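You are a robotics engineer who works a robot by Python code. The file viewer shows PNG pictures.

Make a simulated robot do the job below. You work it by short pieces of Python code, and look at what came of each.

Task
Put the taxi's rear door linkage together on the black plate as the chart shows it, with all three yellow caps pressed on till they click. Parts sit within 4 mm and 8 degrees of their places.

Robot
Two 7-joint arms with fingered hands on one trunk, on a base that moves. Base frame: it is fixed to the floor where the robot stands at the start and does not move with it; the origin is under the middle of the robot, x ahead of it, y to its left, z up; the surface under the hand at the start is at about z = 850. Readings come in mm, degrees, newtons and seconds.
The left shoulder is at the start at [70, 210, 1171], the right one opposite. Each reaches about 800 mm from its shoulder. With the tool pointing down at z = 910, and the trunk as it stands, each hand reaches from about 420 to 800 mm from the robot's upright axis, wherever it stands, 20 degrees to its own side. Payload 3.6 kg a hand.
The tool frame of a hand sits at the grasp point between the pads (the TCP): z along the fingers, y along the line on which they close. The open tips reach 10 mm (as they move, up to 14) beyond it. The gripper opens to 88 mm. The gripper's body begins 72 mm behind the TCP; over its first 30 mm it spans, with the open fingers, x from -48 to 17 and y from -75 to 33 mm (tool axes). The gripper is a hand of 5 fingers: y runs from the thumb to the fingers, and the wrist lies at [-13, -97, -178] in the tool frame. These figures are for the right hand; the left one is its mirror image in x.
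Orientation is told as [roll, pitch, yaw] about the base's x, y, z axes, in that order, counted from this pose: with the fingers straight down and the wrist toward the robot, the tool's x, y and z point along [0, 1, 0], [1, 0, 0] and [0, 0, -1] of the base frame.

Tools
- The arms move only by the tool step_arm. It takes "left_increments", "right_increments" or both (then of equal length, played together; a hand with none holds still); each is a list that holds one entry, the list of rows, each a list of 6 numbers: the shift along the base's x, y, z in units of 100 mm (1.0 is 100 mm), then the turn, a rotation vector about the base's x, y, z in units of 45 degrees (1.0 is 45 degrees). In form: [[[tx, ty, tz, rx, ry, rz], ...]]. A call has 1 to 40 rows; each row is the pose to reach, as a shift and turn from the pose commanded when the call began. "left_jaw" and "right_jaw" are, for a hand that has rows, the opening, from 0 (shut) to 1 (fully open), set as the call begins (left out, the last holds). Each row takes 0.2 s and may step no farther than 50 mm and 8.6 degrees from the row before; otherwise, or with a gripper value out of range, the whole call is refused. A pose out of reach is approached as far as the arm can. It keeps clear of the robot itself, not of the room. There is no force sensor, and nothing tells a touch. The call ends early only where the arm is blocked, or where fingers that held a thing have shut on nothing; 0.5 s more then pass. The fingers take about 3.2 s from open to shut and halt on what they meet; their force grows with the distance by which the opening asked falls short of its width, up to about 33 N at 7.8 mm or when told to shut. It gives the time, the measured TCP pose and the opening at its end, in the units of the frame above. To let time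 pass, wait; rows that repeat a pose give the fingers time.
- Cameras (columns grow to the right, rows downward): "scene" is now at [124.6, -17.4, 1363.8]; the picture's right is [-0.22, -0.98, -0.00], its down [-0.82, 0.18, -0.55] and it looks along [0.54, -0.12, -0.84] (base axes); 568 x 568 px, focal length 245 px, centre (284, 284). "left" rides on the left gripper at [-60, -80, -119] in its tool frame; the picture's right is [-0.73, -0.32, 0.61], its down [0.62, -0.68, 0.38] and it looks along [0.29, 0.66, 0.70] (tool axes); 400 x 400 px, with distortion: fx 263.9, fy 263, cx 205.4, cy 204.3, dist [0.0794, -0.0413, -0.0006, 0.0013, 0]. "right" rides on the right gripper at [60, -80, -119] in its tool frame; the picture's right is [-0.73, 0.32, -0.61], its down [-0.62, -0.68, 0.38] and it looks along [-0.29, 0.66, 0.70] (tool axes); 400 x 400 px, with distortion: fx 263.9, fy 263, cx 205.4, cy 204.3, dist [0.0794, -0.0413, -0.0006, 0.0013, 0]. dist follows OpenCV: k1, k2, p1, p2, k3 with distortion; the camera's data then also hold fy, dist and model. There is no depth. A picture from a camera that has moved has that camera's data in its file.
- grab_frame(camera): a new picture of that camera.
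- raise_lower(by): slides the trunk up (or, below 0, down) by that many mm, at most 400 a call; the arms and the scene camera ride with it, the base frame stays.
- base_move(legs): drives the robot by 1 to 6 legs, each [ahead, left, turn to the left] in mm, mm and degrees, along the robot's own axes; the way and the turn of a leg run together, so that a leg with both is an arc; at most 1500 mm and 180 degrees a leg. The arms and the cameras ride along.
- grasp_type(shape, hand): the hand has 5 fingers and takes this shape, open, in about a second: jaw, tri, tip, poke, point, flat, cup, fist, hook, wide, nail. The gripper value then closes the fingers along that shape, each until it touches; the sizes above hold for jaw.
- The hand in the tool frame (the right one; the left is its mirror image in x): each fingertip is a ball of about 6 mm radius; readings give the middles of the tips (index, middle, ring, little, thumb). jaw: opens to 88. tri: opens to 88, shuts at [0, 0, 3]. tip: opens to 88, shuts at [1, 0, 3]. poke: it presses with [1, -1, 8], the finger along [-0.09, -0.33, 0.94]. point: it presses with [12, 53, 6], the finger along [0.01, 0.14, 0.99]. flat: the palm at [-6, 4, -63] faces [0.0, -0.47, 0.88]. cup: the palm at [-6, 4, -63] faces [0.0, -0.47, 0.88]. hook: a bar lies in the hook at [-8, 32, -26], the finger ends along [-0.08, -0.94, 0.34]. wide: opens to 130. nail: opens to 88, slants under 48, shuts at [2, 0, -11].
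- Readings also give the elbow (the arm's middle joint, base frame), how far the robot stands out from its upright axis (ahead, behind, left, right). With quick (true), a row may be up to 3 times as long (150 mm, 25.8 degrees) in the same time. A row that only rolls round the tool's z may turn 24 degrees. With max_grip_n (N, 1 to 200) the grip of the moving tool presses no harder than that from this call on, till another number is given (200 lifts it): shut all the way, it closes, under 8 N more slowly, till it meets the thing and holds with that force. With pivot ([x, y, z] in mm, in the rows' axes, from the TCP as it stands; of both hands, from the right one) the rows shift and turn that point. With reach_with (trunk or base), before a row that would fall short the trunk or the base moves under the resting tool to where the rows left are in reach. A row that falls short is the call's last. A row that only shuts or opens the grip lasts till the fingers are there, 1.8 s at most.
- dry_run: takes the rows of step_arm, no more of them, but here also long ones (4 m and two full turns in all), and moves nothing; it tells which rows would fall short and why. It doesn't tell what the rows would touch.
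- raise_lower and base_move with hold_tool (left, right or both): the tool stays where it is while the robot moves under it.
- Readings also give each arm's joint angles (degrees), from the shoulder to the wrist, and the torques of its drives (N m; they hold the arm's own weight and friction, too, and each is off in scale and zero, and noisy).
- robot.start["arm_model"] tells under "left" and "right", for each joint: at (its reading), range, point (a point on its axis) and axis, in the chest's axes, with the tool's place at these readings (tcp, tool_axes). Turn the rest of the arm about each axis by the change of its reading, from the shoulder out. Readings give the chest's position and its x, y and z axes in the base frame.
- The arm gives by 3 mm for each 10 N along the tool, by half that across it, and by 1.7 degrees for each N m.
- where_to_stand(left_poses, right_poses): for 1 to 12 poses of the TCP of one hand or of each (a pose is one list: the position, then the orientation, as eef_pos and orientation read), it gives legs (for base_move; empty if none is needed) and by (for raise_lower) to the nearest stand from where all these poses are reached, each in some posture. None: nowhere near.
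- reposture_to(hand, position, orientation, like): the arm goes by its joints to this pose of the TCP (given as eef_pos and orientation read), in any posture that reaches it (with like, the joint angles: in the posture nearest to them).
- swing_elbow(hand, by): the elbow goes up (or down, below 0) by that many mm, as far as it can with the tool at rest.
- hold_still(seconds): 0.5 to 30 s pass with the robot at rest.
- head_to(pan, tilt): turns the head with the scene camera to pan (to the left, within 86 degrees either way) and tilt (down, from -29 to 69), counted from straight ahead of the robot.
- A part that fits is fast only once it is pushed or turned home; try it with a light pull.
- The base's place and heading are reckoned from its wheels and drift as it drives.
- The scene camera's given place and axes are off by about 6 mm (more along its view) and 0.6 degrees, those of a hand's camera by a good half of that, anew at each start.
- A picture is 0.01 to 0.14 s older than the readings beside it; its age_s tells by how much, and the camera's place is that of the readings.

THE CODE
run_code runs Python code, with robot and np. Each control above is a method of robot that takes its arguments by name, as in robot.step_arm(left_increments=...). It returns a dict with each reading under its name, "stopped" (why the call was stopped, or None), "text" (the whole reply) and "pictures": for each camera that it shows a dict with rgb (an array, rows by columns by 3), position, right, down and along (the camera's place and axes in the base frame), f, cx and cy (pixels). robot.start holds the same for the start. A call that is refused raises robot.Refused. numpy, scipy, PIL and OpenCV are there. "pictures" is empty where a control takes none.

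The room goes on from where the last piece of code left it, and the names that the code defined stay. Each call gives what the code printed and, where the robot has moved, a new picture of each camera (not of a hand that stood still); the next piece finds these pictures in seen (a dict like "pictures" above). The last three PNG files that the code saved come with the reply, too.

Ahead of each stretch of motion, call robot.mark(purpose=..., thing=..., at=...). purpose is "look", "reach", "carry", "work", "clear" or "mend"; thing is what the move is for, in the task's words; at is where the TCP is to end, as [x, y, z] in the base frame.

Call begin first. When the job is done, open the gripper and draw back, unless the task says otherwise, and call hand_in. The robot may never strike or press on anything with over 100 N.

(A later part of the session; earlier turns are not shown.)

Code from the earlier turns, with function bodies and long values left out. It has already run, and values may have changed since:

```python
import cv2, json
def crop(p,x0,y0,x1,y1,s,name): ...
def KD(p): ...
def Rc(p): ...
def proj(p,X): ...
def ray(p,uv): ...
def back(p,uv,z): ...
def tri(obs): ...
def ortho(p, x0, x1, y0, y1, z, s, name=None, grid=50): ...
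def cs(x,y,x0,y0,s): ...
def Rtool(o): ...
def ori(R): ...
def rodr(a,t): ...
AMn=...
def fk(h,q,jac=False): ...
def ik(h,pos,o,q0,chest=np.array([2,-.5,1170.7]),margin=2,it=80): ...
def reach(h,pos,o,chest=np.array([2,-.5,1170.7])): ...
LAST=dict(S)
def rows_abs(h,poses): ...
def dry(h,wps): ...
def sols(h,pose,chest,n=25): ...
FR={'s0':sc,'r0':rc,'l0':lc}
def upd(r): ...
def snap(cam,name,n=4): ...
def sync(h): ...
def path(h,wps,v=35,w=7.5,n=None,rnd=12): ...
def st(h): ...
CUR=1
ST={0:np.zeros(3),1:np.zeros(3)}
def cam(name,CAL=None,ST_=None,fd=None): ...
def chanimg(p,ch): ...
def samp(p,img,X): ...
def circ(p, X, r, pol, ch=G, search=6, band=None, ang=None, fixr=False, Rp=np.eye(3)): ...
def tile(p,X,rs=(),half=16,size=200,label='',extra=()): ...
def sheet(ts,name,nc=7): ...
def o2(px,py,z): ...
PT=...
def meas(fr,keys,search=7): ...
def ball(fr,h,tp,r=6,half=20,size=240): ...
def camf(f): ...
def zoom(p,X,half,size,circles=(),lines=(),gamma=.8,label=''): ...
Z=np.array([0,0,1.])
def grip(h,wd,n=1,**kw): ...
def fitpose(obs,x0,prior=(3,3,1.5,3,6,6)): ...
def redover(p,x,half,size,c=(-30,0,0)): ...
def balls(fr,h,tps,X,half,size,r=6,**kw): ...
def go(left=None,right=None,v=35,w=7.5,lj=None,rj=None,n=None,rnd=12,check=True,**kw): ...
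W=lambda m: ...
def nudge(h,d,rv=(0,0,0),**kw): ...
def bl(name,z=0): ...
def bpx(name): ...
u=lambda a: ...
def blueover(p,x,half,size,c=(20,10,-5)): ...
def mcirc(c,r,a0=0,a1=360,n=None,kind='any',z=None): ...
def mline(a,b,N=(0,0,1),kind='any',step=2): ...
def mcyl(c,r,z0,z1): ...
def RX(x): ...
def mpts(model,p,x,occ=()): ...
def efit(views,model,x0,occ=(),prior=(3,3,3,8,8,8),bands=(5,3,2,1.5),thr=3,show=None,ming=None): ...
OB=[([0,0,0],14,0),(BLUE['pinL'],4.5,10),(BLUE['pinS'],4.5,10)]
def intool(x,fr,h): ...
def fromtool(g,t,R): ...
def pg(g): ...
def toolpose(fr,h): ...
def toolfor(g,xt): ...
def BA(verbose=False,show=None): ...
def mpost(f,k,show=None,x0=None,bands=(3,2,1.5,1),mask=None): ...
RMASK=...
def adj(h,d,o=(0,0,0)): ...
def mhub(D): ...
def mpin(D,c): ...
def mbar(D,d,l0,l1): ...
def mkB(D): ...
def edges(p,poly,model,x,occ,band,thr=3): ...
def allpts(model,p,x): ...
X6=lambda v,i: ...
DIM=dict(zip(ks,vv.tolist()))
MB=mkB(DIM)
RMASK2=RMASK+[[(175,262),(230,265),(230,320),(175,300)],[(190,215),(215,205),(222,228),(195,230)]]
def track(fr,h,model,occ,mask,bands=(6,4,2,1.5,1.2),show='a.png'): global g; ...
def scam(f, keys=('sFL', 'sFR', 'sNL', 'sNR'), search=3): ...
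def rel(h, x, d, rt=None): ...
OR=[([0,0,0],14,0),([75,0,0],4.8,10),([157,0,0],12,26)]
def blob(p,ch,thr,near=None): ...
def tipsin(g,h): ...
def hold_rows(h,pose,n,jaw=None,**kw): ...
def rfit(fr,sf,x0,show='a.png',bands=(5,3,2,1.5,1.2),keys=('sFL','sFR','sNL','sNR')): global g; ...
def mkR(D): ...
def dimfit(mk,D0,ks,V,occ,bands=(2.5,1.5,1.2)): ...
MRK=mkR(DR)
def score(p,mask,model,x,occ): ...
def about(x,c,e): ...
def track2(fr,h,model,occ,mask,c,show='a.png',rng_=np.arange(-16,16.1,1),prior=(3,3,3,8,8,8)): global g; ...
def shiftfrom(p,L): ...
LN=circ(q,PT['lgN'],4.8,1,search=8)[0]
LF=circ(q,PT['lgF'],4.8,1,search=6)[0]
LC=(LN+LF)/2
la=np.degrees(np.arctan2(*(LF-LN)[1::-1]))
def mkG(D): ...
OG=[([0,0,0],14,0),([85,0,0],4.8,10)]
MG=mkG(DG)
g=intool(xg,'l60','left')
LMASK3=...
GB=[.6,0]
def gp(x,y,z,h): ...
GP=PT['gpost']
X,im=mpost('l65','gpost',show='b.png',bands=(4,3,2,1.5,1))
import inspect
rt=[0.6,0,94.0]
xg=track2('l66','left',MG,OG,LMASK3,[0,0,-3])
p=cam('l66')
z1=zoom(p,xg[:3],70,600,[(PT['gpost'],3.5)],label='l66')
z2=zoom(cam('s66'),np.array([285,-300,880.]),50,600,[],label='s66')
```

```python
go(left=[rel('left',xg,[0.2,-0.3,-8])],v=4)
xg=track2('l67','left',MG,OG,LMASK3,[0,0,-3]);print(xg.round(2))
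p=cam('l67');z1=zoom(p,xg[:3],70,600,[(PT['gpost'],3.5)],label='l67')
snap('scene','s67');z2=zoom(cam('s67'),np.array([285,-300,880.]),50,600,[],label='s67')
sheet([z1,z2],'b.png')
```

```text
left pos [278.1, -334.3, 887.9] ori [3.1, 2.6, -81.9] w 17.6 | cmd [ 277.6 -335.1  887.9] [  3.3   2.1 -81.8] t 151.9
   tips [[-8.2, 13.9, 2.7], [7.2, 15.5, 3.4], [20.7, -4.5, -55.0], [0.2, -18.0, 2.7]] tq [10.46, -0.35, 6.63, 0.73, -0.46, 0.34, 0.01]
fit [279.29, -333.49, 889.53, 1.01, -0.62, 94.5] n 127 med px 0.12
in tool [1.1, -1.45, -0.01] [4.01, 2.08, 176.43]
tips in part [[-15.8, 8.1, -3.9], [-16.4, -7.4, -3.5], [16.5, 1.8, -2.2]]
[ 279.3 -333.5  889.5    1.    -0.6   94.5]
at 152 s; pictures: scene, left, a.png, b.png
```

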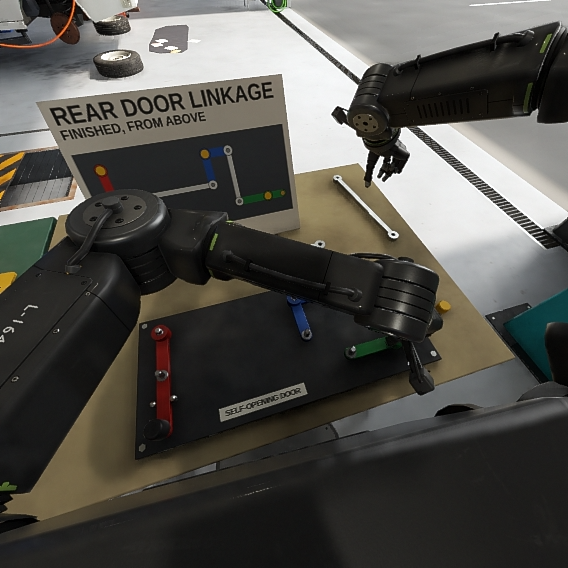

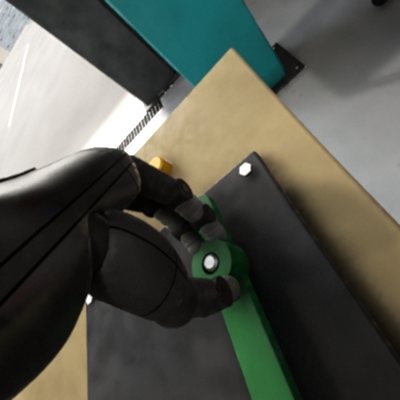

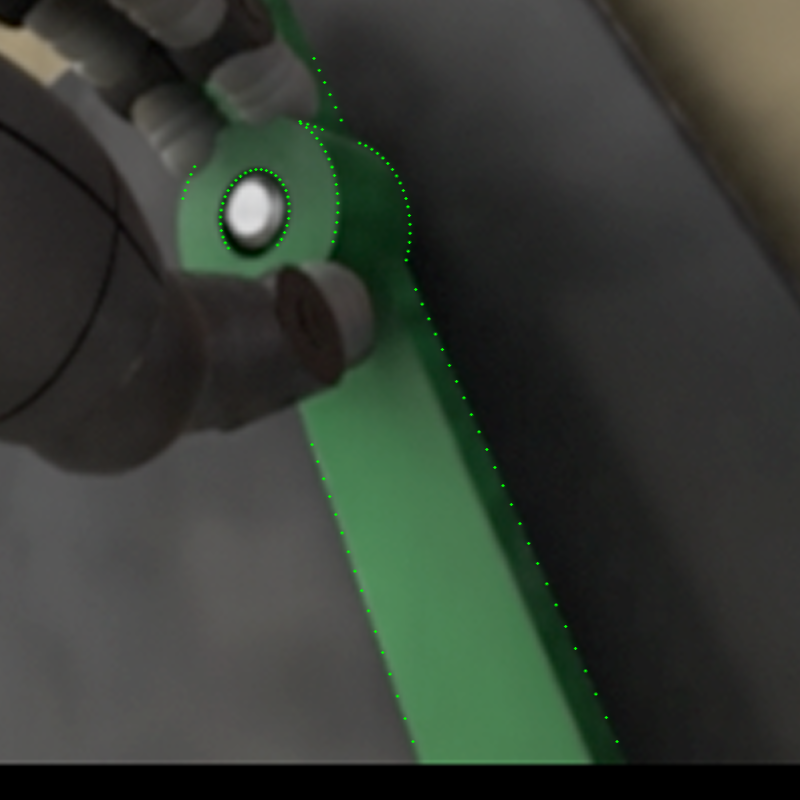

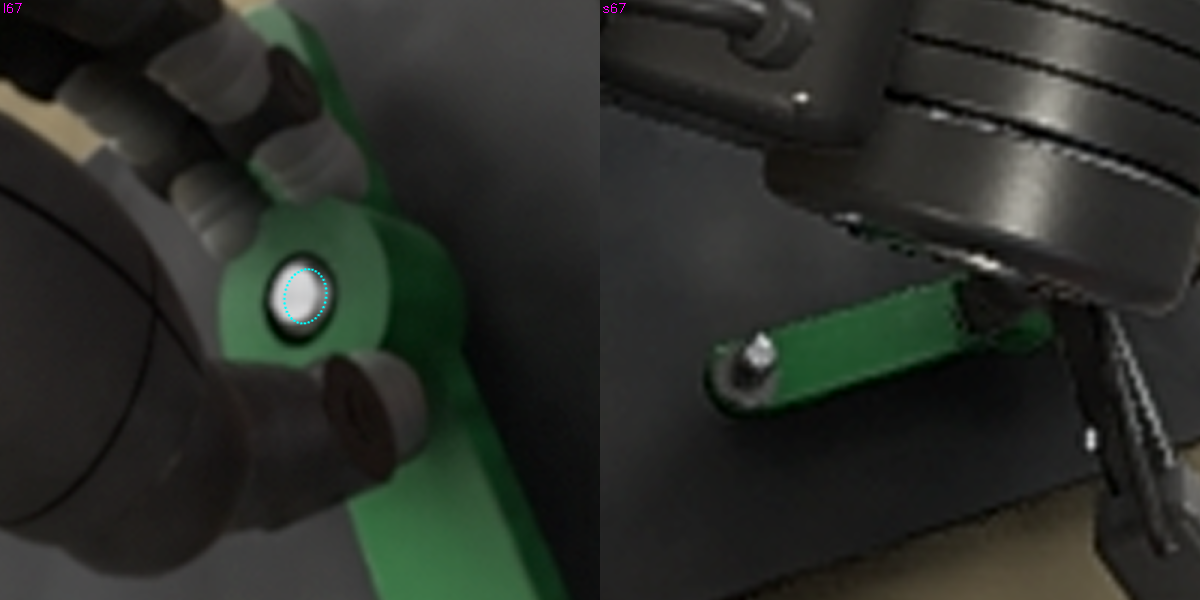

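```python
nudge('left',[0,0,-9],v=4)
xg=track2('l68','left',MG,OG,LMASK3,[0,0,-3]);print(xg.round(2))
p=cam('l68');z1=zoom(p,xg[:3],70,600,[(PT['gpost'],3.5)],label='l68')
snap('scene','s68');GP=PT['gpost']+85*u(94);GP[2]=888.8
z2=zoom(cam('s68'),np.array([275,-260,880.]),25,600,[(GP,3.5),(GP-18.4*Z,8)],label='s68')
sheet([z1,z2],'b.png')
```

```text
left pos [277.4, -335.9, 878.6] ori [3.1, 2.6, -81.9] w 17.6 | cmd [ 277.6 -335.1  878.9] [  3.3   2.1 -81.8] t 153.3
   tips [[-8.2, 13.9, 2.7], [7.2, 15.5, 3.4], [20.7, -4.5, -55.0], [-0.5, -17.9, 3.3]] tq [10.76, -1.61, 6.82, 0.33, -0.59, 0.5, -0.01]
fit [279.59, -334.59, 877.92, 1.61, -3.14, 95.3] n 127 med px 0.14
in tool [1.74, -1.01, 1.6] [4.69, -0.34, 177.14]
tips in part [[-15.4, 9.1, -1.8], [-16.2, -6.4, -1.2], [16.7, 2.9, -2.0]]
[ 279.6 -334.6  877.9    1.6   -3.1   95.3]
at 153 s; pictures: scene, left, a.png, b.png
```

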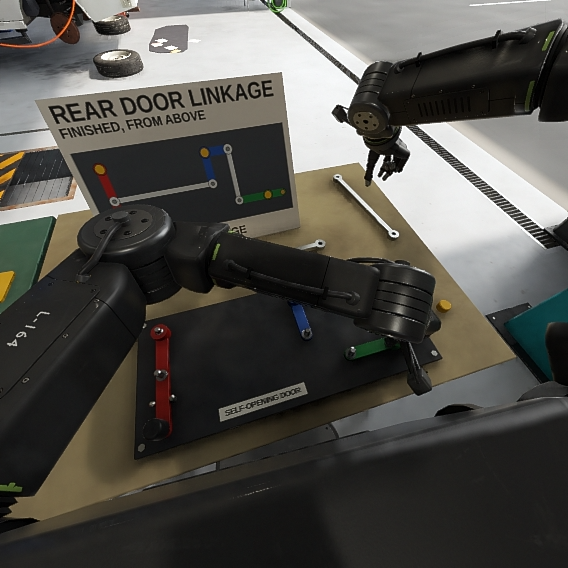

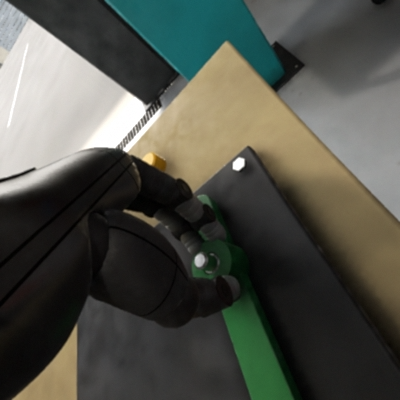

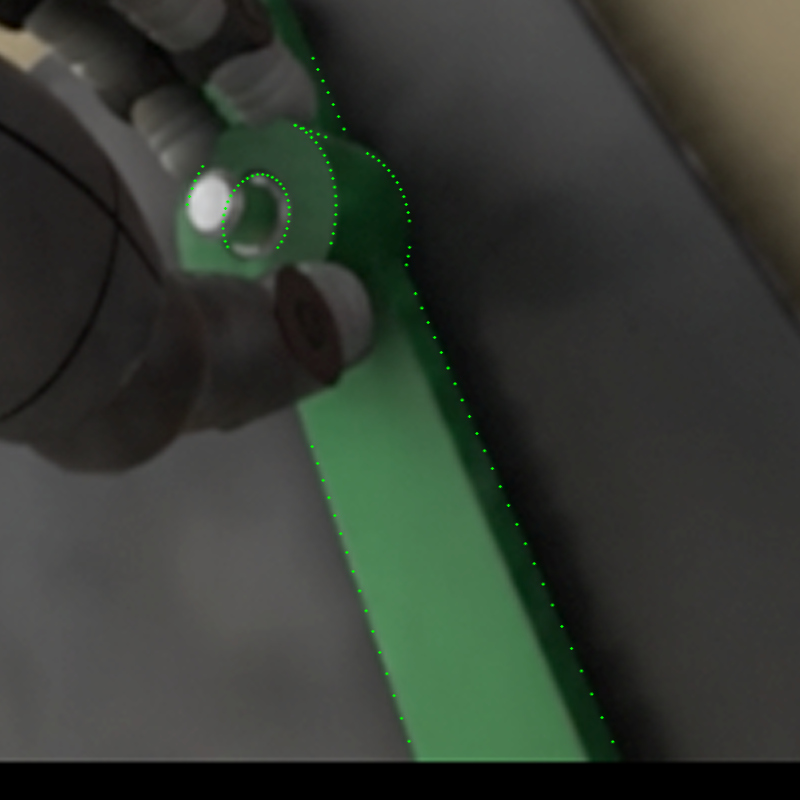

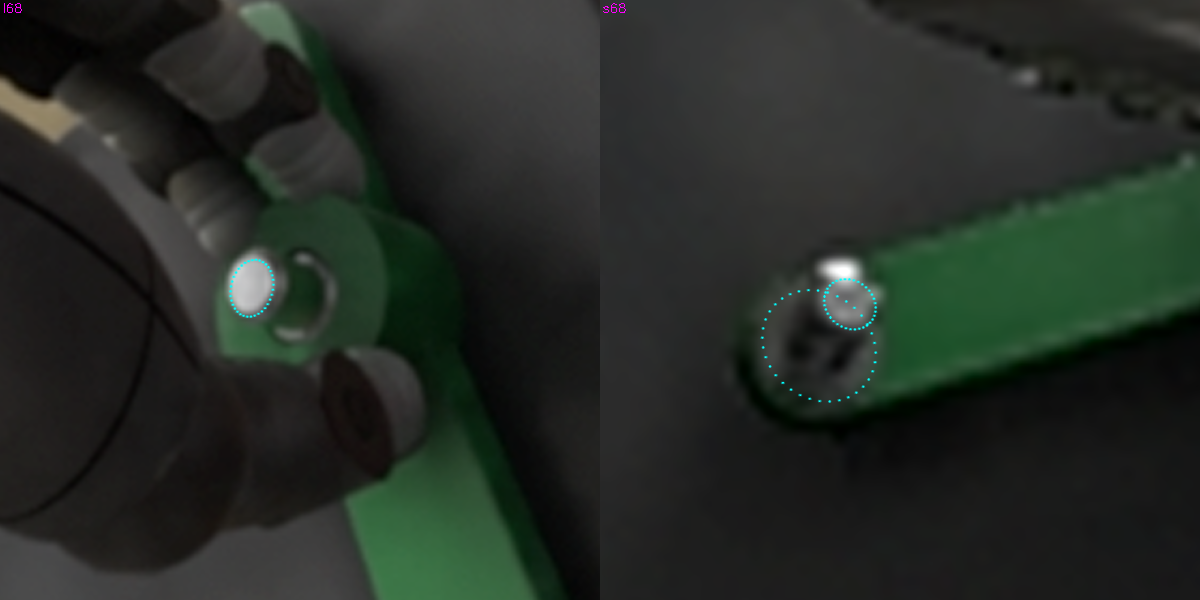

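```python
robot.mark(purpose="clear",thing="green lever",at=[278,-335,925])
grip('left',33)
nudge('left',[0,0,45],v=18)
snap('left','l69');snap('scene','s69')
print(LAST.keys())
```

```text
left pos [277.6, -335.7, 878.7] ori [3.1, 2.6, -81.9] w 33.1 | cmd [ 277.6 -335.1  878.9] [  3.3   2.1 -81.8] t 154.9
[[-6.9, 22.4, 3.0], [5.8, 22.4, 3.4], [21.9, -6.2, -48.5], [31.1, -6.2, -53.6], [-1.1, -22.6, 1.8]] [10.34, -0.19, 5.97, 0.03, -0.37, 0.26, -0.05]
left pos [279.2, -335.2, 924.5] ori [3.1, 2.6, -81.9] w 32.9 | cmd [ 277.6 -335.1  923.9] [  3.3   2.1 -81.8] t 156.5
   tips [[-6.9, 22.4, 3.0], [5.8, 22.4, 3.4], [19.8, -5.8, -47.5], [0.5, -22.2, 2.0]] tq [10.51, -0.12, 6.61, -0.32, -0.37, 0.32, 0.0]
dict_keys(['stopped', 'text', 'time_s', 'left_eef_pos', 'left_orientation', 'left_gripper_width', 'left_shape', 'left_fingertips', 'left_joint angles', 'left_joint torques', 'left_elbow', 'right_eef_pos', 'right_orientation', 'right_gripper_width', 'right_shape', 'right_fingertips', 'right_joint angles', 'right_joint torques', 'right_elbow', 'trunk travel left (down, up)', 'robot x, y, heading', 'stands out', 'chest position', 'chest axes', 'head pan, tilt', 'pictures', 'arm_model', "left joints allow a turn about the tool's z of", "right joints allow a turn about the tool's z of", 'stopped in row 6 (right hand)', 'stopped in row 10 (left hand)'])
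at 156 s; pictures: scene, left
```

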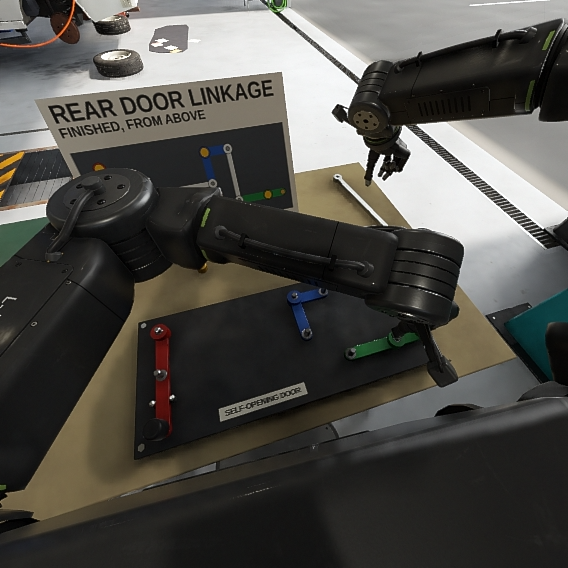

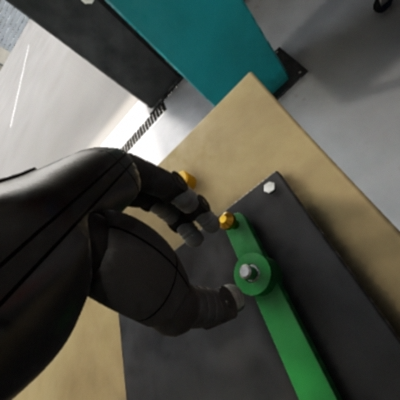

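```python
snap('right','r69')
from PIL import Image
Image.fromarray(FR['r69']['rgb'] if 'rgb' in FR['r69'] else cam('r69')['rgb']).resize((800,800),Image.BICUBIC).save('a.png')
print(LC,la,LN,LF,DIM)
```

```text
[ 649.1 -428.   862.4] 13.12427310291559 [ 526.9 -456.5  862.4] [ 771.4 -399.4  862.4] {'hr': 14.063464654023546, 'hole': 6.135475651953643, 'hh': 17.27174488044247, 'bw': 10.017808770511081, 'bt': 10.84032550113695, 'pz': 9.936295978204312, 'pr': 4.80293428178012, 'ptr': 3.4995585087134575, 'cz': 8.360757071825956, 'cr': 8.95856476554389, 'L1': 75.07206991540276, 'L2': 59.945520694575144}
at 156 s; pictures: a.png
```

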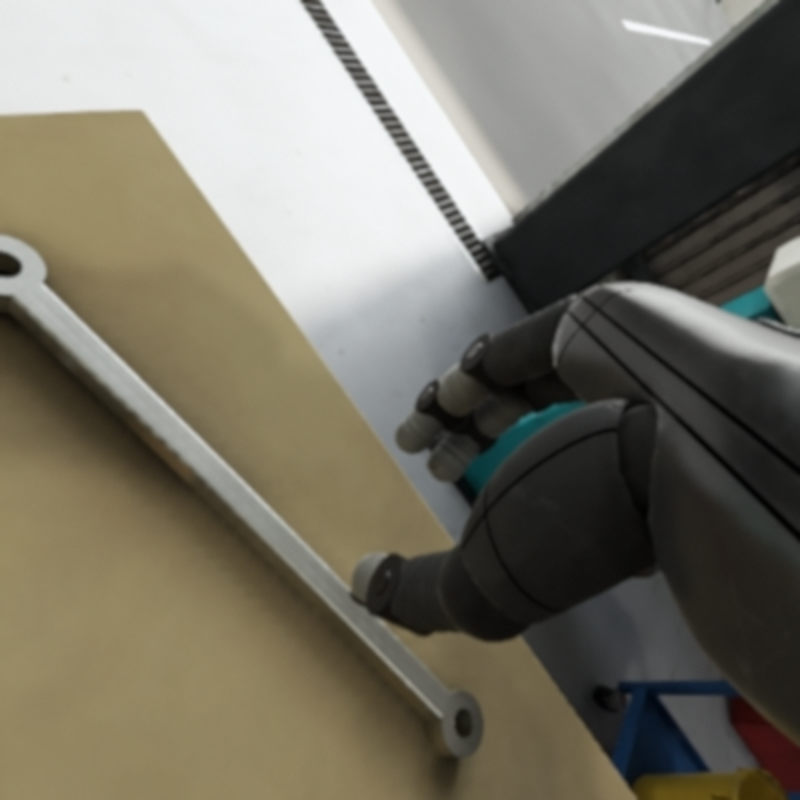

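```python
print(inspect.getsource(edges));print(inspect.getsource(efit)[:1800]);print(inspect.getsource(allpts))
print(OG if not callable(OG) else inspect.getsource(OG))
p=cam('r69');print(p['position'])
ts=[zoom(p,LN,35,500,[(LN,5.4),(LN,12.5)],label='N'),zoom(p,LF-20*u(la),40,500,[(LF,5.4),(LF,12.5)],label='F'),zoom(p,LC,35,500,[],label='C')]
sheet(ts,'a.png',3)
print(np.linalg.norm(LF-LN))
for k,X in(('N',LN),('F',LF)):
    print(k,circ(p,X,5.4,1),circ(p,X,12.5,0,ch=[.5,.5,-1]))
```

```text
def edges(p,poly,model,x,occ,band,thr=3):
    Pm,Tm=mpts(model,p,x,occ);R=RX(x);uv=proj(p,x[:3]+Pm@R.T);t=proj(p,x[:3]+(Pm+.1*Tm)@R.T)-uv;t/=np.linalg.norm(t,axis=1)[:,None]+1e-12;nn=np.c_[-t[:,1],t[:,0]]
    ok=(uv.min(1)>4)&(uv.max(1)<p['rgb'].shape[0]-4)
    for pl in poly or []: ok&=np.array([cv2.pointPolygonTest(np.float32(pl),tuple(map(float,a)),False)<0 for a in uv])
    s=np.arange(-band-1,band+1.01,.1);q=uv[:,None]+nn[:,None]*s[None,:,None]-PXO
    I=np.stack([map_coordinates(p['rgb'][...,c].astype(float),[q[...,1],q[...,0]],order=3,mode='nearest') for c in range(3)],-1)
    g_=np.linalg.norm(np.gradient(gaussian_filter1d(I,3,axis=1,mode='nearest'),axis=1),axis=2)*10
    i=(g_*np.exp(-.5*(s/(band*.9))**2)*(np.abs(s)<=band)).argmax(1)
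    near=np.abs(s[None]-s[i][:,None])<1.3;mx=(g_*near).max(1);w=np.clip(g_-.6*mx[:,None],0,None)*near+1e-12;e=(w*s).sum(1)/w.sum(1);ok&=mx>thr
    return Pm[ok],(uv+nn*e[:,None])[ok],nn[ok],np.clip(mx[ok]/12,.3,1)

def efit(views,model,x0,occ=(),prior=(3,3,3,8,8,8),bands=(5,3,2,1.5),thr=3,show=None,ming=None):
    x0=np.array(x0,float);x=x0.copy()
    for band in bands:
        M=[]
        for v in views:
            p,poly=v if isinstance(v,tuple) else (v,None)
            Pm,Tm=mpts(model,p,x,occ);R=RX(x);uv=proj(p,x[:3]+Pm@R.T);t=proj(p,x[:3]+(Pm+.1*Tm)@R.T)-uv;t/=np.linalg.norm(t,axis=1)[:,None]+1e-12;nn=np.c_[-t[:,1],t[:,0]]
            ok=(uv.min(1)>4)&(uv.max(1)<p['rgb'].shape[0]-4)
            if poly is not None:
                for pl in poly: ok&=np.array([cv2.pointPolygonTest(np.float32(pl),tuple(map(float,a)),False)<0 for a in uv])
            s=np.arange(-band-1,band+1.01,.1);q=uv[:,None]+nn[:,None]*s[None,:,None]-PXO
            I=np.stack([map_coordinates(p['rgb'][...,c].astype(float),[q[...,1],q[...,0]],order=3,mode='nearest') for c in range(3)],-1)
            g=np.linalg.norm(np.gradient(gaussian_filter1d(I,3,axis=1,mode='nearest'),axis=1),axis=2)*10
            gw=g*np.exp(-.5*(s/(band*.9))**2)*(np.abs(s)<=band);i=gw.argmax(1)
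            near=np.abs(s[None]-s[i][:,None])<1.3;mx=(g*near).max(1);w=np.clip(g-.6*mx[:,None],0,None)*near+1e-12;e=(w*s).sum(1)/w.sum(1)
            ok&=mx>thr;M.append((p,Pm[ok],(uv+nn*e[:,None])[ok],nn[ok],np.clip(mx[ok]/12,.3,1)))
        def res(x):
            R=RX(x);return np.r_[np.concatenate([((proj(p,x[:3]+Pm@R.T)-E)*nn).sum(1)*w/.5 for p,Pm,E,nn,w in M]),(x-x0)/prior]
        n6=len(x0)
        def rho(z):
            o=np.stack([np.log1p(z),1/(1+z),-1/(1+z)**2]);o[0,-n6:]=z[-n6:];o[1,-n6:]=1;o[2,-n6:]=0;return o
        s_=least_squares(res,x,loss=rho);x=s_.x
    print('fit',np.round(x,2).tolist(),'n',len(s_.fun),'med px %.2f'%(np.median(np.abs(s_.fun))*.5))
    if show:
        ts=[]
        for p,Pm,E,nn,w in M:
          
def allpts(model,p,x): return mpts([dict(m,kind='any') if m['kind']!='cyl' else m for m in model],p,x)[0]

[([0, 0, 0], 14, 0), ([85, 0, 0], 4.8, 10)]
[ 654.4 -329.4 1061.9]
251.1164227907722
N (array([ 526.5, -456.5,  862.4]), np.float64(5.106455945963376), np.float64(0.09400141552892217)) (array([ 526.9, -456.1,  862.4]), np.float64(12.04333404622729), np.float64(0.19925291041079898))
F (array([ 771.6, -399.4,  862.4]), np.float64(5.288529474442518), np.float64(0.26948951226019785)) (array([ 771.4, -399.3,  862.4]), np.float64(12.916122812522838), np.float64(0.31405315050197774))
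at 156 s; pictures: a.png
```

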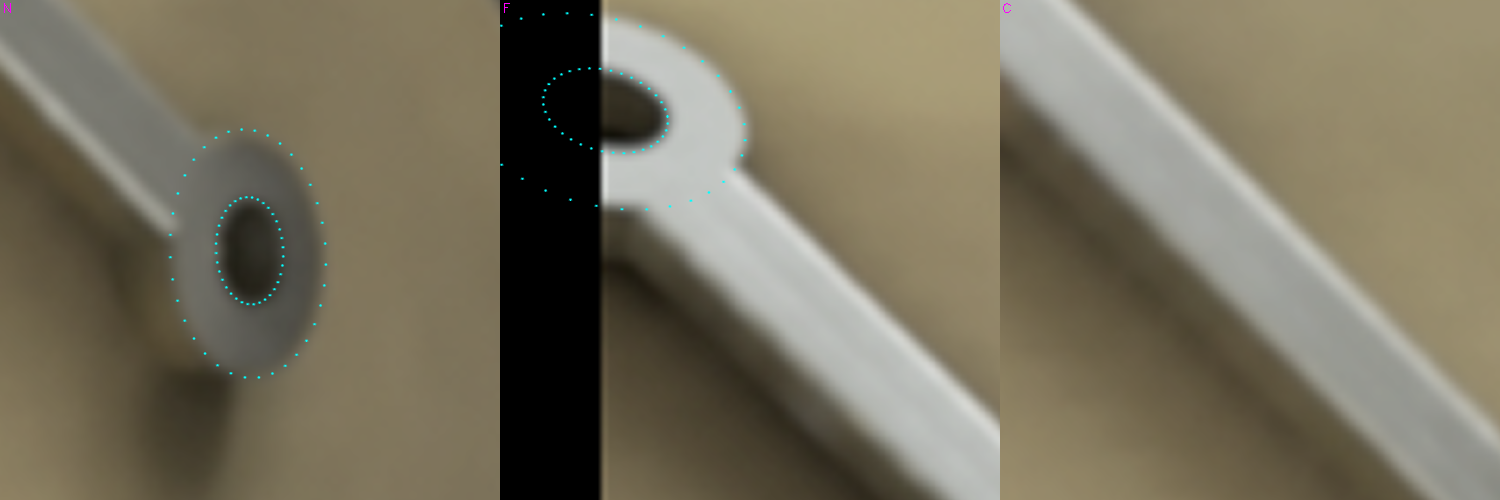

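```python
print([k for k in FR if k[0]=='s'])
k=[k for k in FR if k[0]=='s']
ims=[cv2.resize(FR[f]['rgb'],(800,800),interpolation=cv2.INTER_CUBIC) for f in (k[0],k[3])]
sheet(ims,'a.png',2)
print(ST,CUR)
```

```text
['s0', 's1', 's2', 's3', 's4', 's7', 's8', 's9', 's14', 's15', 's20', 's21', 's22', 's23', 's27', 's28', 's32', 's35', 's37', 's38', 's40', 's41', 's42', 's45', 's46', 's53', 's56', 's59', 's65', 's66', 's67', 's68', 's69']
{0: array([ 0.7,  0.6, -0. ]), 1: array([0., 0., 0.])} 1
at 156 s; pictures: a.png
```

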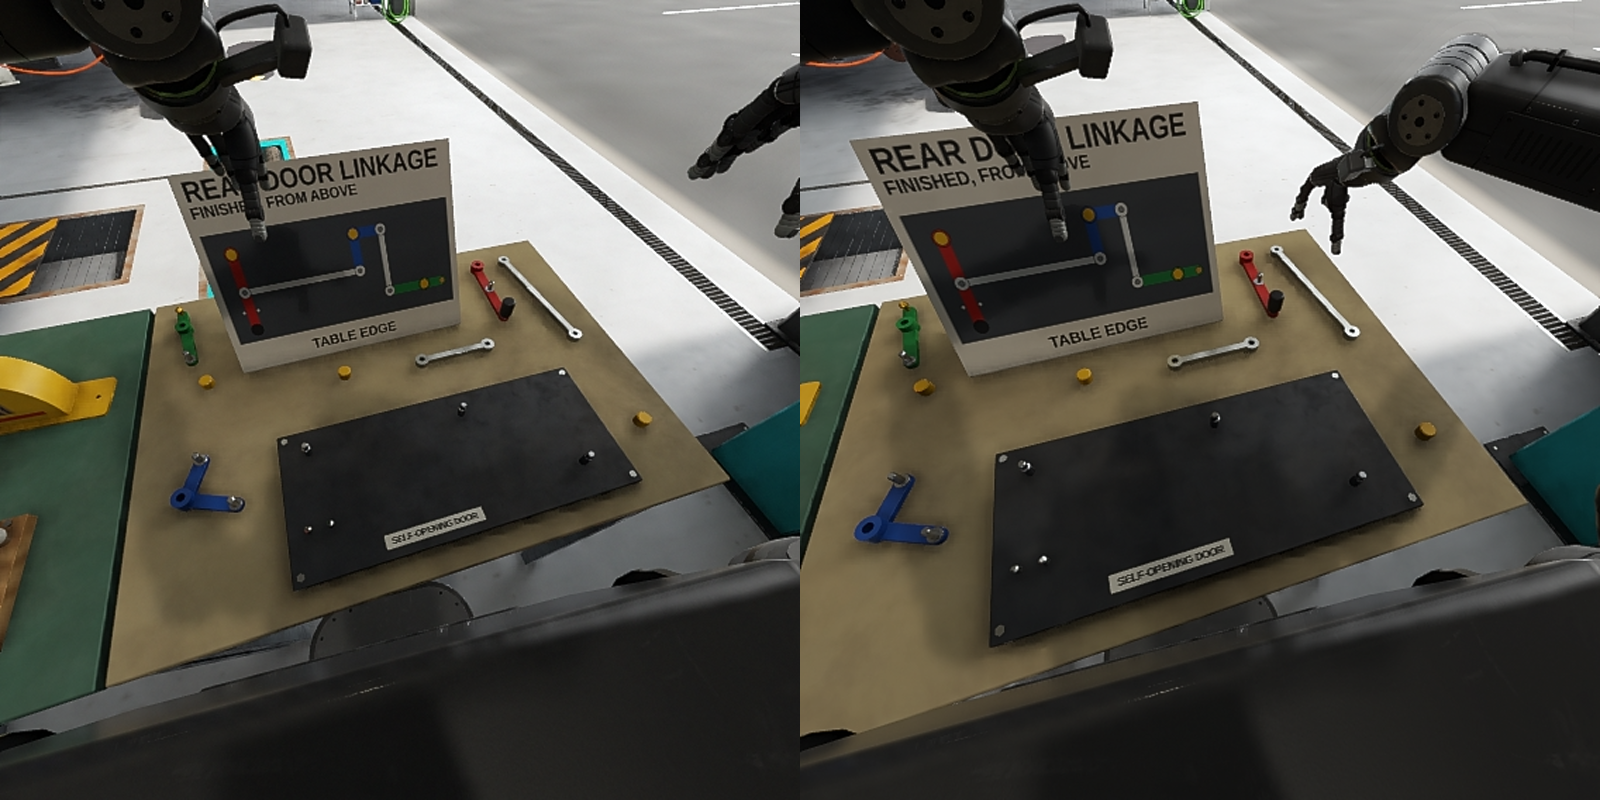

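```python
ch=np.array(LAST['chest position']);print(ch,LAST['left_joint angles'],LAST['right_joint angles'])
def mar(h,pose,chest,n=10):
    s=sols(h,np.array(pose,float),chest,n);return round(s[0][0]) if s else None
for dx in (0,-140):
    c=ch+[dx,0,0];print('dx',dx)
    for nm,h,P_,ys in [('capL','left',(547,234,863),(-60,-40,-20,0,20)),('rpost','left',(381,69,890),(-60,-40,-20,0,20)),('capM','left',(517,-5,863),(-80,-60,-40,-20,0)),('bpost','left',(399,-181,890),(-80,-60,-40,-20,0)),('capR','right',(322,-457,863),(-20,0,20,40,60,80)),('gpost','right',(280,-335,890),(-20,0,20,40,60,80)),('lrod','right',(315,-61,882),(4,)),('srod pick','right',(529,-211,862),(4.9,)),('srod put','right',(339,-245,882),(94,-86))]:
        print(nm,h,[(y,mar(h,list(P_)+[0,0,y],c)) for y in ys])
```

```text
[  40.1  -90.4 1109.7] [87.8, -14.3, -89.3, 107.8, 62.7, -67.9, 43.8] [120.3, 38.7, -134.9, 87.2, 79.4, -79.1, 111.5]
dx 0
capL left [(-60, 32), (-40, 37), (-20, 34), (0, 29), (20, 20)]
rpost left [(-60, None), (-40, None), (-20, None), (0, None), (20, None)]
capM left [(-80, 22), (-60, 31), (-40, 25), (-20, 22), (0, 15)]
bpost left [(-80, 25), (-60, 20), (-40, 18), (-20, 19), (0, 11)]
capR right [(-20, None), (0, None), (20, 2), (40, 9), (60, 15), (80, 21)]
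gpost right [(-20, None), (0, None), (20, None), (40, None), (60, None), (80, None)]
lrod right [(4, 2)]
srod pick right [(4.9, 18)]
srod put right [(94, 4), (-86, None)]
dx -140
capL left [(-60, 17), (-40, 25), (-20, 40), (0, 37), (20, 29)]
rpost left [(-60, 31), (-40, 24), (-20, 19), (0, 17), (20, 9)]
capM left [(-80, 23), (-60, 39), (-40, 41), (-20, 34), (0, 19)]
bpost left [(-80, 36), (-60, 37), (-40, 33), (-20, 24), (0, 19)]
capR right [(-20, 13), (0, 16), (20, 22), (40, 30), (60, 28), (80, 17)]
gpost right [(-20, None), (0, None), (20, None), (40, 7), (60, 14), (80, 21)]
lrod right [(4, 20)]
srod pick right [(4.9, 29)]
srod put right [(94, 30), (-86, 3)]
at 156 s; pictures: none, as the robot has not moved
```

```python
def mrod(D):
    L=D['L']/2;o=[]
    for s in(-1,1):
        a=0 if s>0 else 180
        o+=[mcirc([s*L,0,0],D['rh'],n=40),mcirc([s*L,0,0],D['re'],a-145,a+145,n=58)]
        o+=[mline([-L+16,s*D['rw'],-.6],[L-16,s*D['rw'],-.6],(0,s,0),'back',step=(2*L-32)/50.5)]
    return o
DR=dict(L=250,rh=5.2,re=12,rw=5)
xl0=np.r_[LC[:2],863.2,la]
print(RMASK,RMASK2)
RM5=[np.array([(195,222),(205,190),(280,140),(400,140),(400,400),(372,400),(340,350),(310,300),(250,325),(172,305),(175,270),(230,270),(240,245)])]
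D2=dimfit(mrod,DR,['rh','re','rw'],[('r69',RM5,xl0)],())
ML=mrod(D2)
xl=efit([(cam('r69'),RM5)],ML,np.r_[xl0[:3],0,0,la],(),prior=(3,3,2,.01,.01,3),bands=(3,2,1.5),show='a.png')
dry('right',[(np.r_[xl[:2],900],(0,-1,xl[5]-90)),(np.r_[xl[:2],862],(0,-1,xl[5]-90))])
dry('left',[((330,-200,955),(0,0,-80)),((495,200,945),(0,0,-70))])
print(AMn['right']['rg'])
```

```text
[[(400, 140), (295, 140), (240, 160), (200, 205), (205, 220), (222, 233), (250, 228), (228, 280), (172, 288), (163, 320), (200, 340), (330, 345), (350, 400), (400, 400)]] [[(400, 140), (295, 140), (240, 160), (200, 205), (205, 220), (222, 233), (250, 228), (228, 280), (172, 288), (163, 320), (200, 340), (330, 345), (350, 400), (400, 400)], [(175, 262), (230, 265), (230, 320), (175, 300)], [(190, 215), (215, 205), (222, 228), (195, 230)]]
{'rh': 4.98, 're': 12.01, 'rw': 5.98} 0.09070384281174601
[[ 649.1 -427.6  863.4   13. ]]
fit [649.1, -427.59, 863.37, -0.0, -0.0, 12.95] n 186 med px 0.08
every row is in reach
every row is in reach
[[ -66.  170.]
 [ -23.  147.]
 [-147.  147.]
 [   2.  144.]
 [-164.  164.]
 [ -81.   81.]
 [-172.  172.]]
at 156 s; pictures: scene, a.png
```

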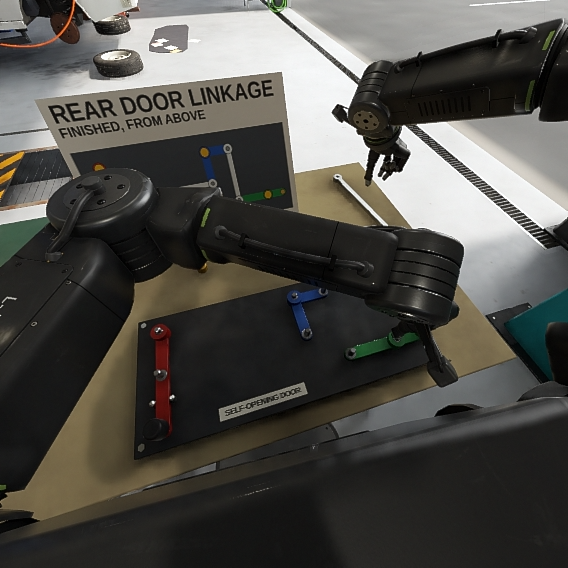

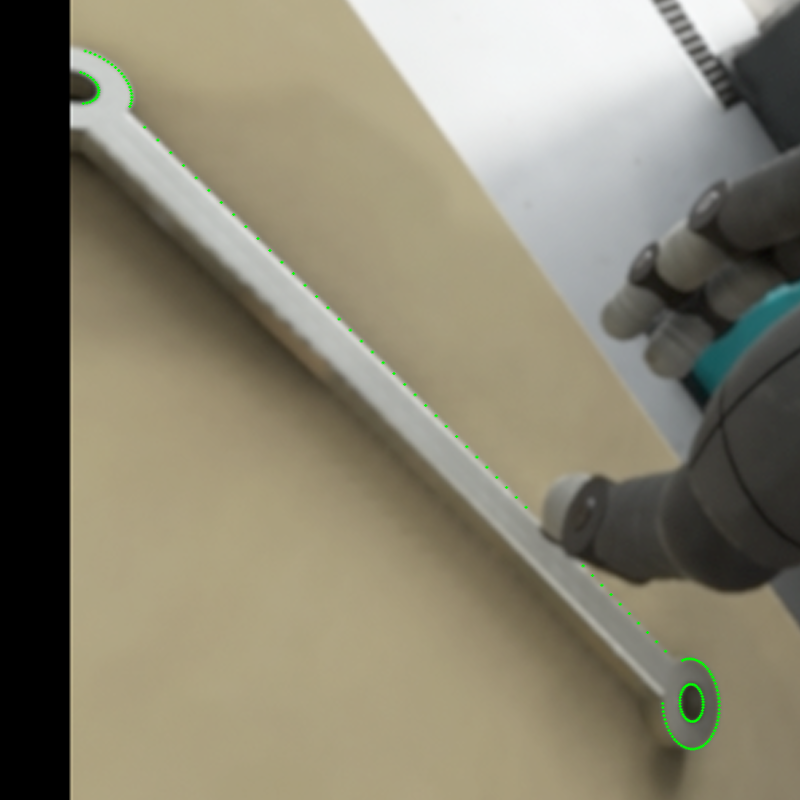

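```python
robot.mark(purpose="reach",thing="long rod",at=[649.1,-427.6,862])
go(left=[((330,-200,955),(0,0,-80)),((495,200,945),(0,0,-70))],right=[(np.r_[xl[:2],905],(0,-1,xl[5]-90)),(np.r_[xl[:2],866],(0,-1,xl[5]-90))],v=38,rj=28)
snap('right','r70');snap('left','l70');snap('scene','s70')
xl=efit([(cam('r70'),RM5)],ML,xl,(),prior=(3,3,2,.01,.01,3),bands=(4,3,2,1.5),show='a.png')
g=intool(xl,'r70','right');pg(g);tipsin(g,'right')
```

```text
left pos [497.6, 199.1, 945.6] ori [0.0, 0.0, -70.2] w 32.9 | cmd [495. 200. 945.] [  0.   0. -70.] t 161.3
   tips [[-6.9, 22.4, 3.0], [5.8, 22.4, 3.4], [19.8, -5.8, -47.5], [0.5, -22.2, 2.0]] tq [9.3, 1.42, 6.11, -0.37, 0.26, 0.34, -0.01]
right pos [648.9, -426.3, 865.0] ori [0.0, -1.2, -76.7] w 26.7 | cmd [ 649.1 -427.6  866. ] [ -0.  -1. -77.] t 161.3
   tips [[6.2, 19.9, 3.3], [-7.6, 20.4, 2.7], [-20.7, -6.5, -46.9], [0.1, -21.0, 1.7]] tq [16.86, -2.23, 5.79, -1.49, -0.29, -0.24, 0.08]
fit [648.91, -427.59, 863.22, -0.0, -0.0, 12.83] n 174 med px 0.17
in tool [-1.77, 0.19, 2.66] [1.15, -0.02, 89.61]
tips in part [[8.1, -19.7, -0.3], [-5.7, -20.2, 0.4], [1.7, 21.2, 0.5]]
at 161 s; pictures: scene, right, left, a.png
```

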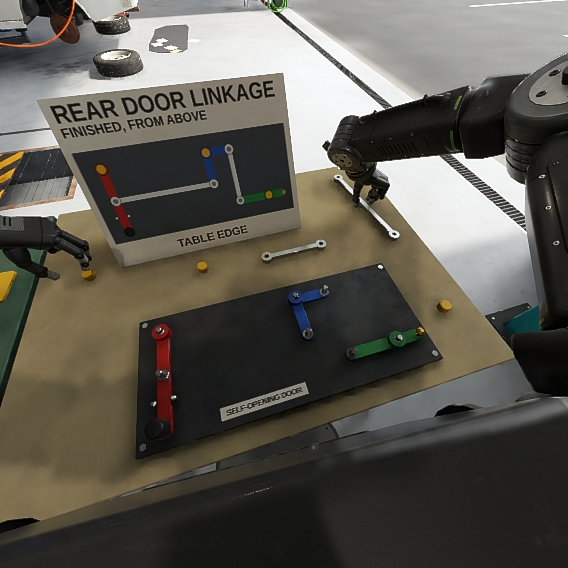

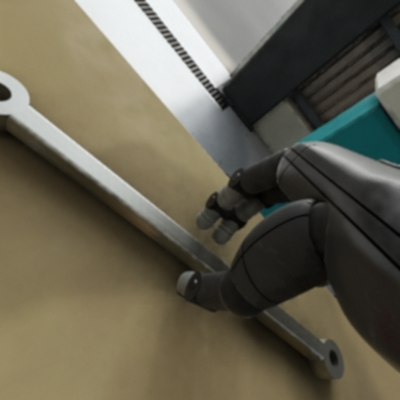

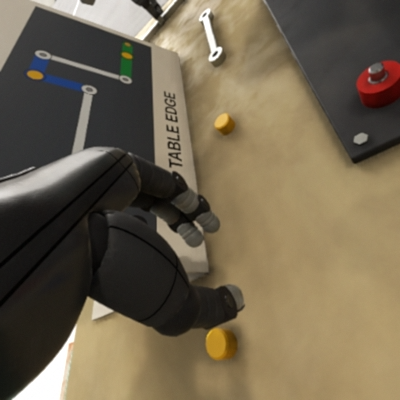

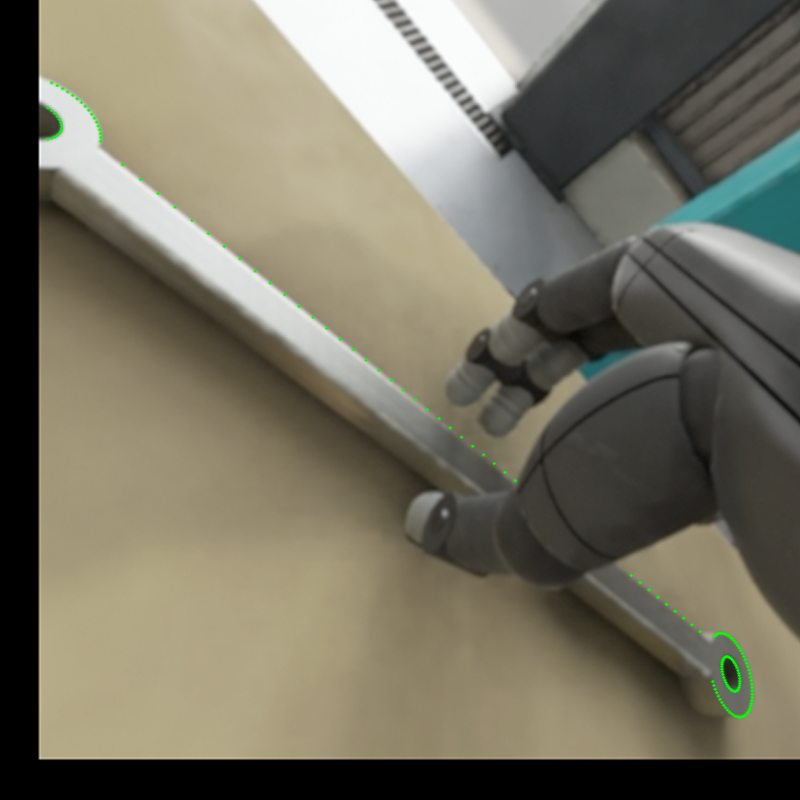

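```python
nudge('right',-1.3*u(12.9)-0.4*u(102.9)-4.2*Z,n=2)
grip('right',0,max_grip_n=12)
RM6=[np.array([(190,228),(205,190),(280,140),(400,140),(400,400),(372,385),(335,335),(318,295),(250,325),(172,305),(172,250),(230,262),(236,258)])]
xl=track('r71','right',ML,(),RM6,bands=(4,3,2,1.5));tipsin(g,'right')
```

```text
right pos [647.7, -427.9, 861.5] ori [0.0, -1.2, -76.7] w 26.7 | cmd [ 647.9 -428.3  861.8] [ -0.  -1. -77.] t 162.1
   tips [[6.2, 19.9, 3.3], [-7.6, 20.4, 2.7], [-20.7, -6.5, -46.9], [0.1, -21.0, 1.7]] tq [16.53, -2.78, 5.96, -1.63, -0.32, -0.19, 0.07]
right pos [647.8, -428.1, 861.6] ori [0.0, -1.2, -76.7] w 7.1 | cmd [ 647.9 -428.3  861.8] [ -0.  -1. -77.] t 163.9
[[8.4, 9.4, 2.4], [-6.4, 10.6, 2.8], [-21.4, -6.0, -51.0], [-29.2, -4.9, -55.3], [-0.2, -10.7, 2.6]] [17.29, -2.13, 5.89, -1.5, -0.33, -0.26, 0.08]
fit [647.67, -428.95, 864.8, 0.75, -0.56, 13.28] n 167 med px 0.17
in tool [-1.13, -0.6, -2.25] [1.91, -0.57, 89.98]
tips in part [[9.5, -10.1, -4.4], [-5.3, -11.4, -4.6], [0.9, 9.9, -5.2]]
at 164 s; pictures: scene, right, a.png
```

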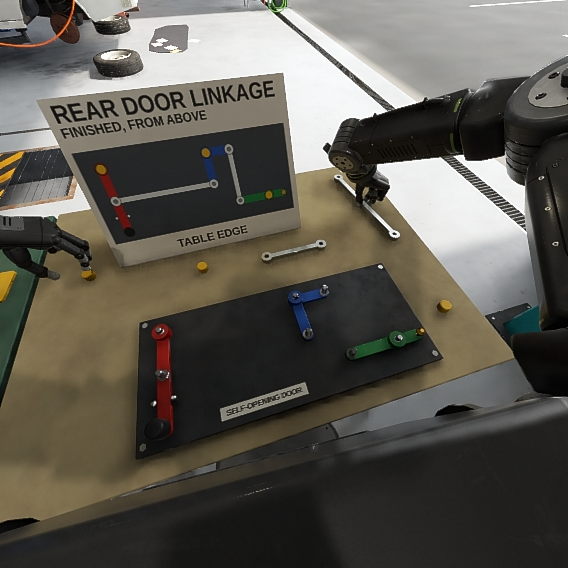

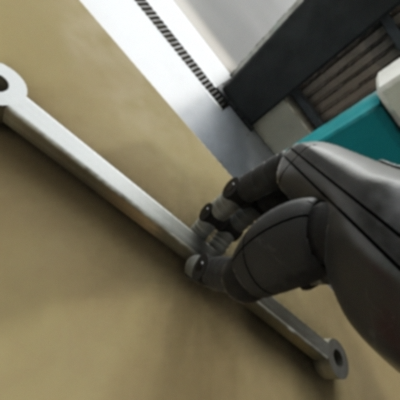

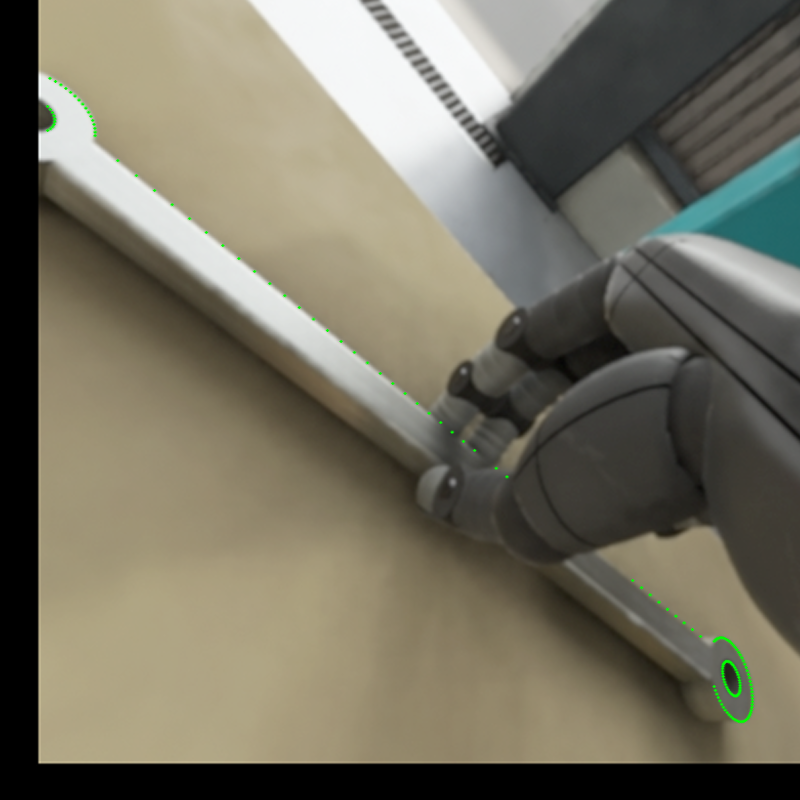

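```python
robot.mark(purpose="carry",thing="long rod",at=[315.5,-61,880])
nudge('right',[0,0,14],v=7)
xl=track('r72','right',ML,(),RM6,bands=(8,5,3,2,1.5));tipsin(g,'right')
if abs(xl[4])<3 and abs(xl[3])<6 and xl[2]>875:
    nudge('right',[0,0,44],v=16)
    xl=track('r73','right',ML,(),RM6,bands=(8,5,3,2,1.5));tipsin(g,'right');snap('scene','s73')
```

```text
right pos [647.7, -426.2, 876.0] ori [0.0, -1.2, -76.7] w 6.6 | cmd [ 647.9 -428.3  875.8] [ -0.  -1. -77.] t 165.3
   tips [[7.9, 9.4, 3.6], [-7.1, 9.0, 2.4], [-20.5, -3.9, -54.4], [-0.1, -9.3, 3.3]] tq [18.01, -2.97, 5.76, -1.77, -0.33, -0.23, 0.09]
fit [647.63, -428.17, 878.9, 0.59, 0.14, 13.41] n 158 med px 0.18
in tool [-1.14, -0.71, -1.97] [1.68, 0.05, 90.07]
tips in part [[9.0, -10.3, -5.3], [-6.0, -9.8, -4.1], [1.1, 8.4, -5.5]]
right pos [648.3, -428.1, 919.8] ori [0.0, -1.1, -76.7] w 6.6 | cmd [ 647.9 -428.3  919.8] [ -0.  -1. -77.] t 166.7
   tips [[7.9, 9.4, 3.6], [-7.1, 9.0, 2.4], [-20.5, -3.9, -54.4], [-0.1, -9.3, 3.3]] tq [17.7, -2.42, 6.49, -1.85, -0.38, -0.3, 0.05]
fit [647.63, -429.36, 922.18, 0.71, 0.63, 12.93] n 158 med px 0.18
in tool [-0.24, -0.18, -1.36] [1.87, 0.57, 89.71]
tips in part [[8.2, -9.7, -4.6], [-6.8, -9.3, -3.5], [0.1, 9.0, -4.9]]
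at 167 s; pictures: scene, right, a.png
```

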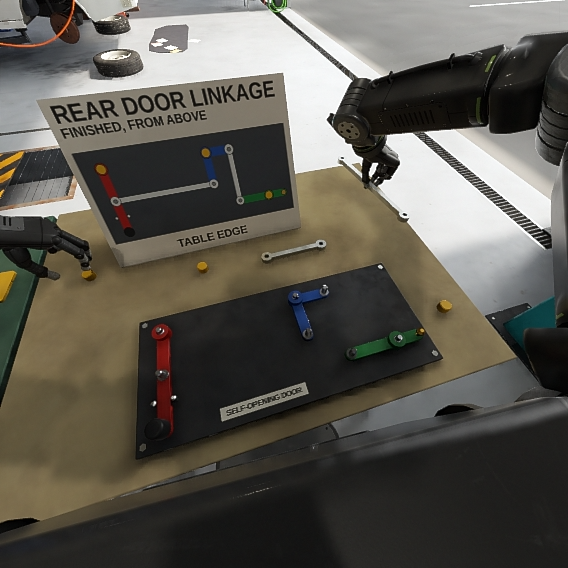

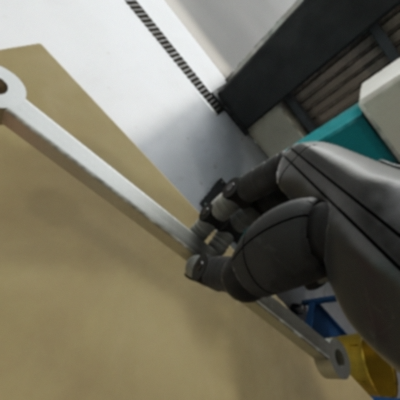

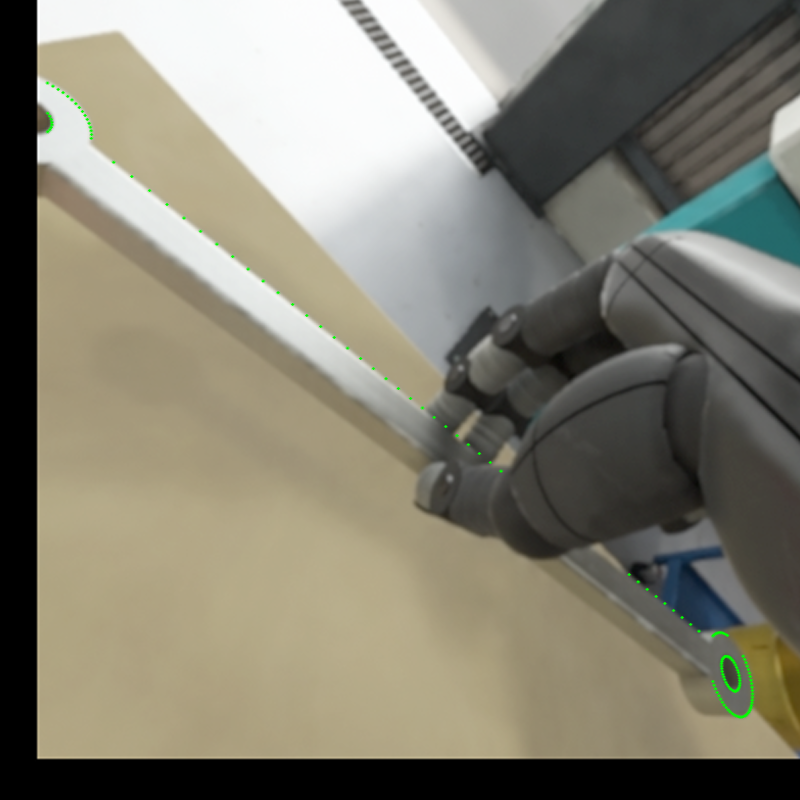

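```python
ps=[scam('s70'),scam('s73')]
H={}
for k,M,O,h0 in(('rpost',MRK,OR,-176),('bpost',MB,OB,-176),('gpost',MG,OG,94)):
    x=efit([(p,None) for p in ps],M,np.r_[PT[k][:2],878.8,0,0,h0],O,prior=(.3,.3,.1,.01,.01,3),bands=(2,1.5,1.2));H[k]=x
def pinpos(x,L,a=0): return np.r_[(x[:3]+L*u(x[5]+a))[:2],888.8]
PT['rpin']=pinpos(H['rpost'],75);PT['bpinL']=pinpos(H['bpost'],75);PT['bpinS']=pinpos(H['bpost'],60,90);PT['gpin']=pinpos(H['gpost'],85)
for k in('rpin','bpinL','bpinS','gpin'):print(k,PT[k])
print(np.linalg.norm(PT['rpin']-PT['bpinL']),np.linalg.norm(PT['bpinS']-PT['gpin']))
p=ps[1];ts=[zoom(p,PT[k]-8*Z,14,300,[(PT[k],3.5),(PT[k]-18.3*Z,9)],label=k) for k in('rpin','bpinL','bpinS','gpin')]
print({k:PT[k] for k in PT if 'cap' in k})
pl=cam('l70')
for q,X in((pl,(547,234,865)),(pl,(517,-5,865)),(p,(517,-5,865)),(p,(322,-457,865))):
    X=np.array(X,float);ts.append(zoom(q,X-6*Z,22*q['f']/np.linalg.norm(X-q['position'])*1.2,300,[],label='cap'))
sheet(ts,'a.png',4)
```

```text
s70 reg [0.11, -0.02, -0.07, 0.01, -0.04, 0.03, 0.02, -0.03]
s73 reg [0.2, -0.08, -0.04, -0.02, -0.04, 0.08, -0.02, -0.01]
fit [381.7, 69.62, 878.71, -0.0, -0.0, -176.05] n 810 med px 0.28
fit [399.09, -181.13, 878.82, 0.0, 0.0, -176.08] n 748 med px 0.27
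fit [280.13, -334.65, 878.82, -0.0, 0.0, 93.74] n 596 med px 0.29
rpin [306.9  64.5 888.8]
bpinL [ 324.3 -186.3  888.8]
bpinS [ 403.2 -241.   888.8]
gpin [ 274.6 -249.8  888.8]
251.3122966348102 128.90070424704865
{'capM': array([528.5,  -5.7, 865. ]), 'capL': array([554.7, 232.6, 865. ])}
at 167 s; pictures: a.png
```

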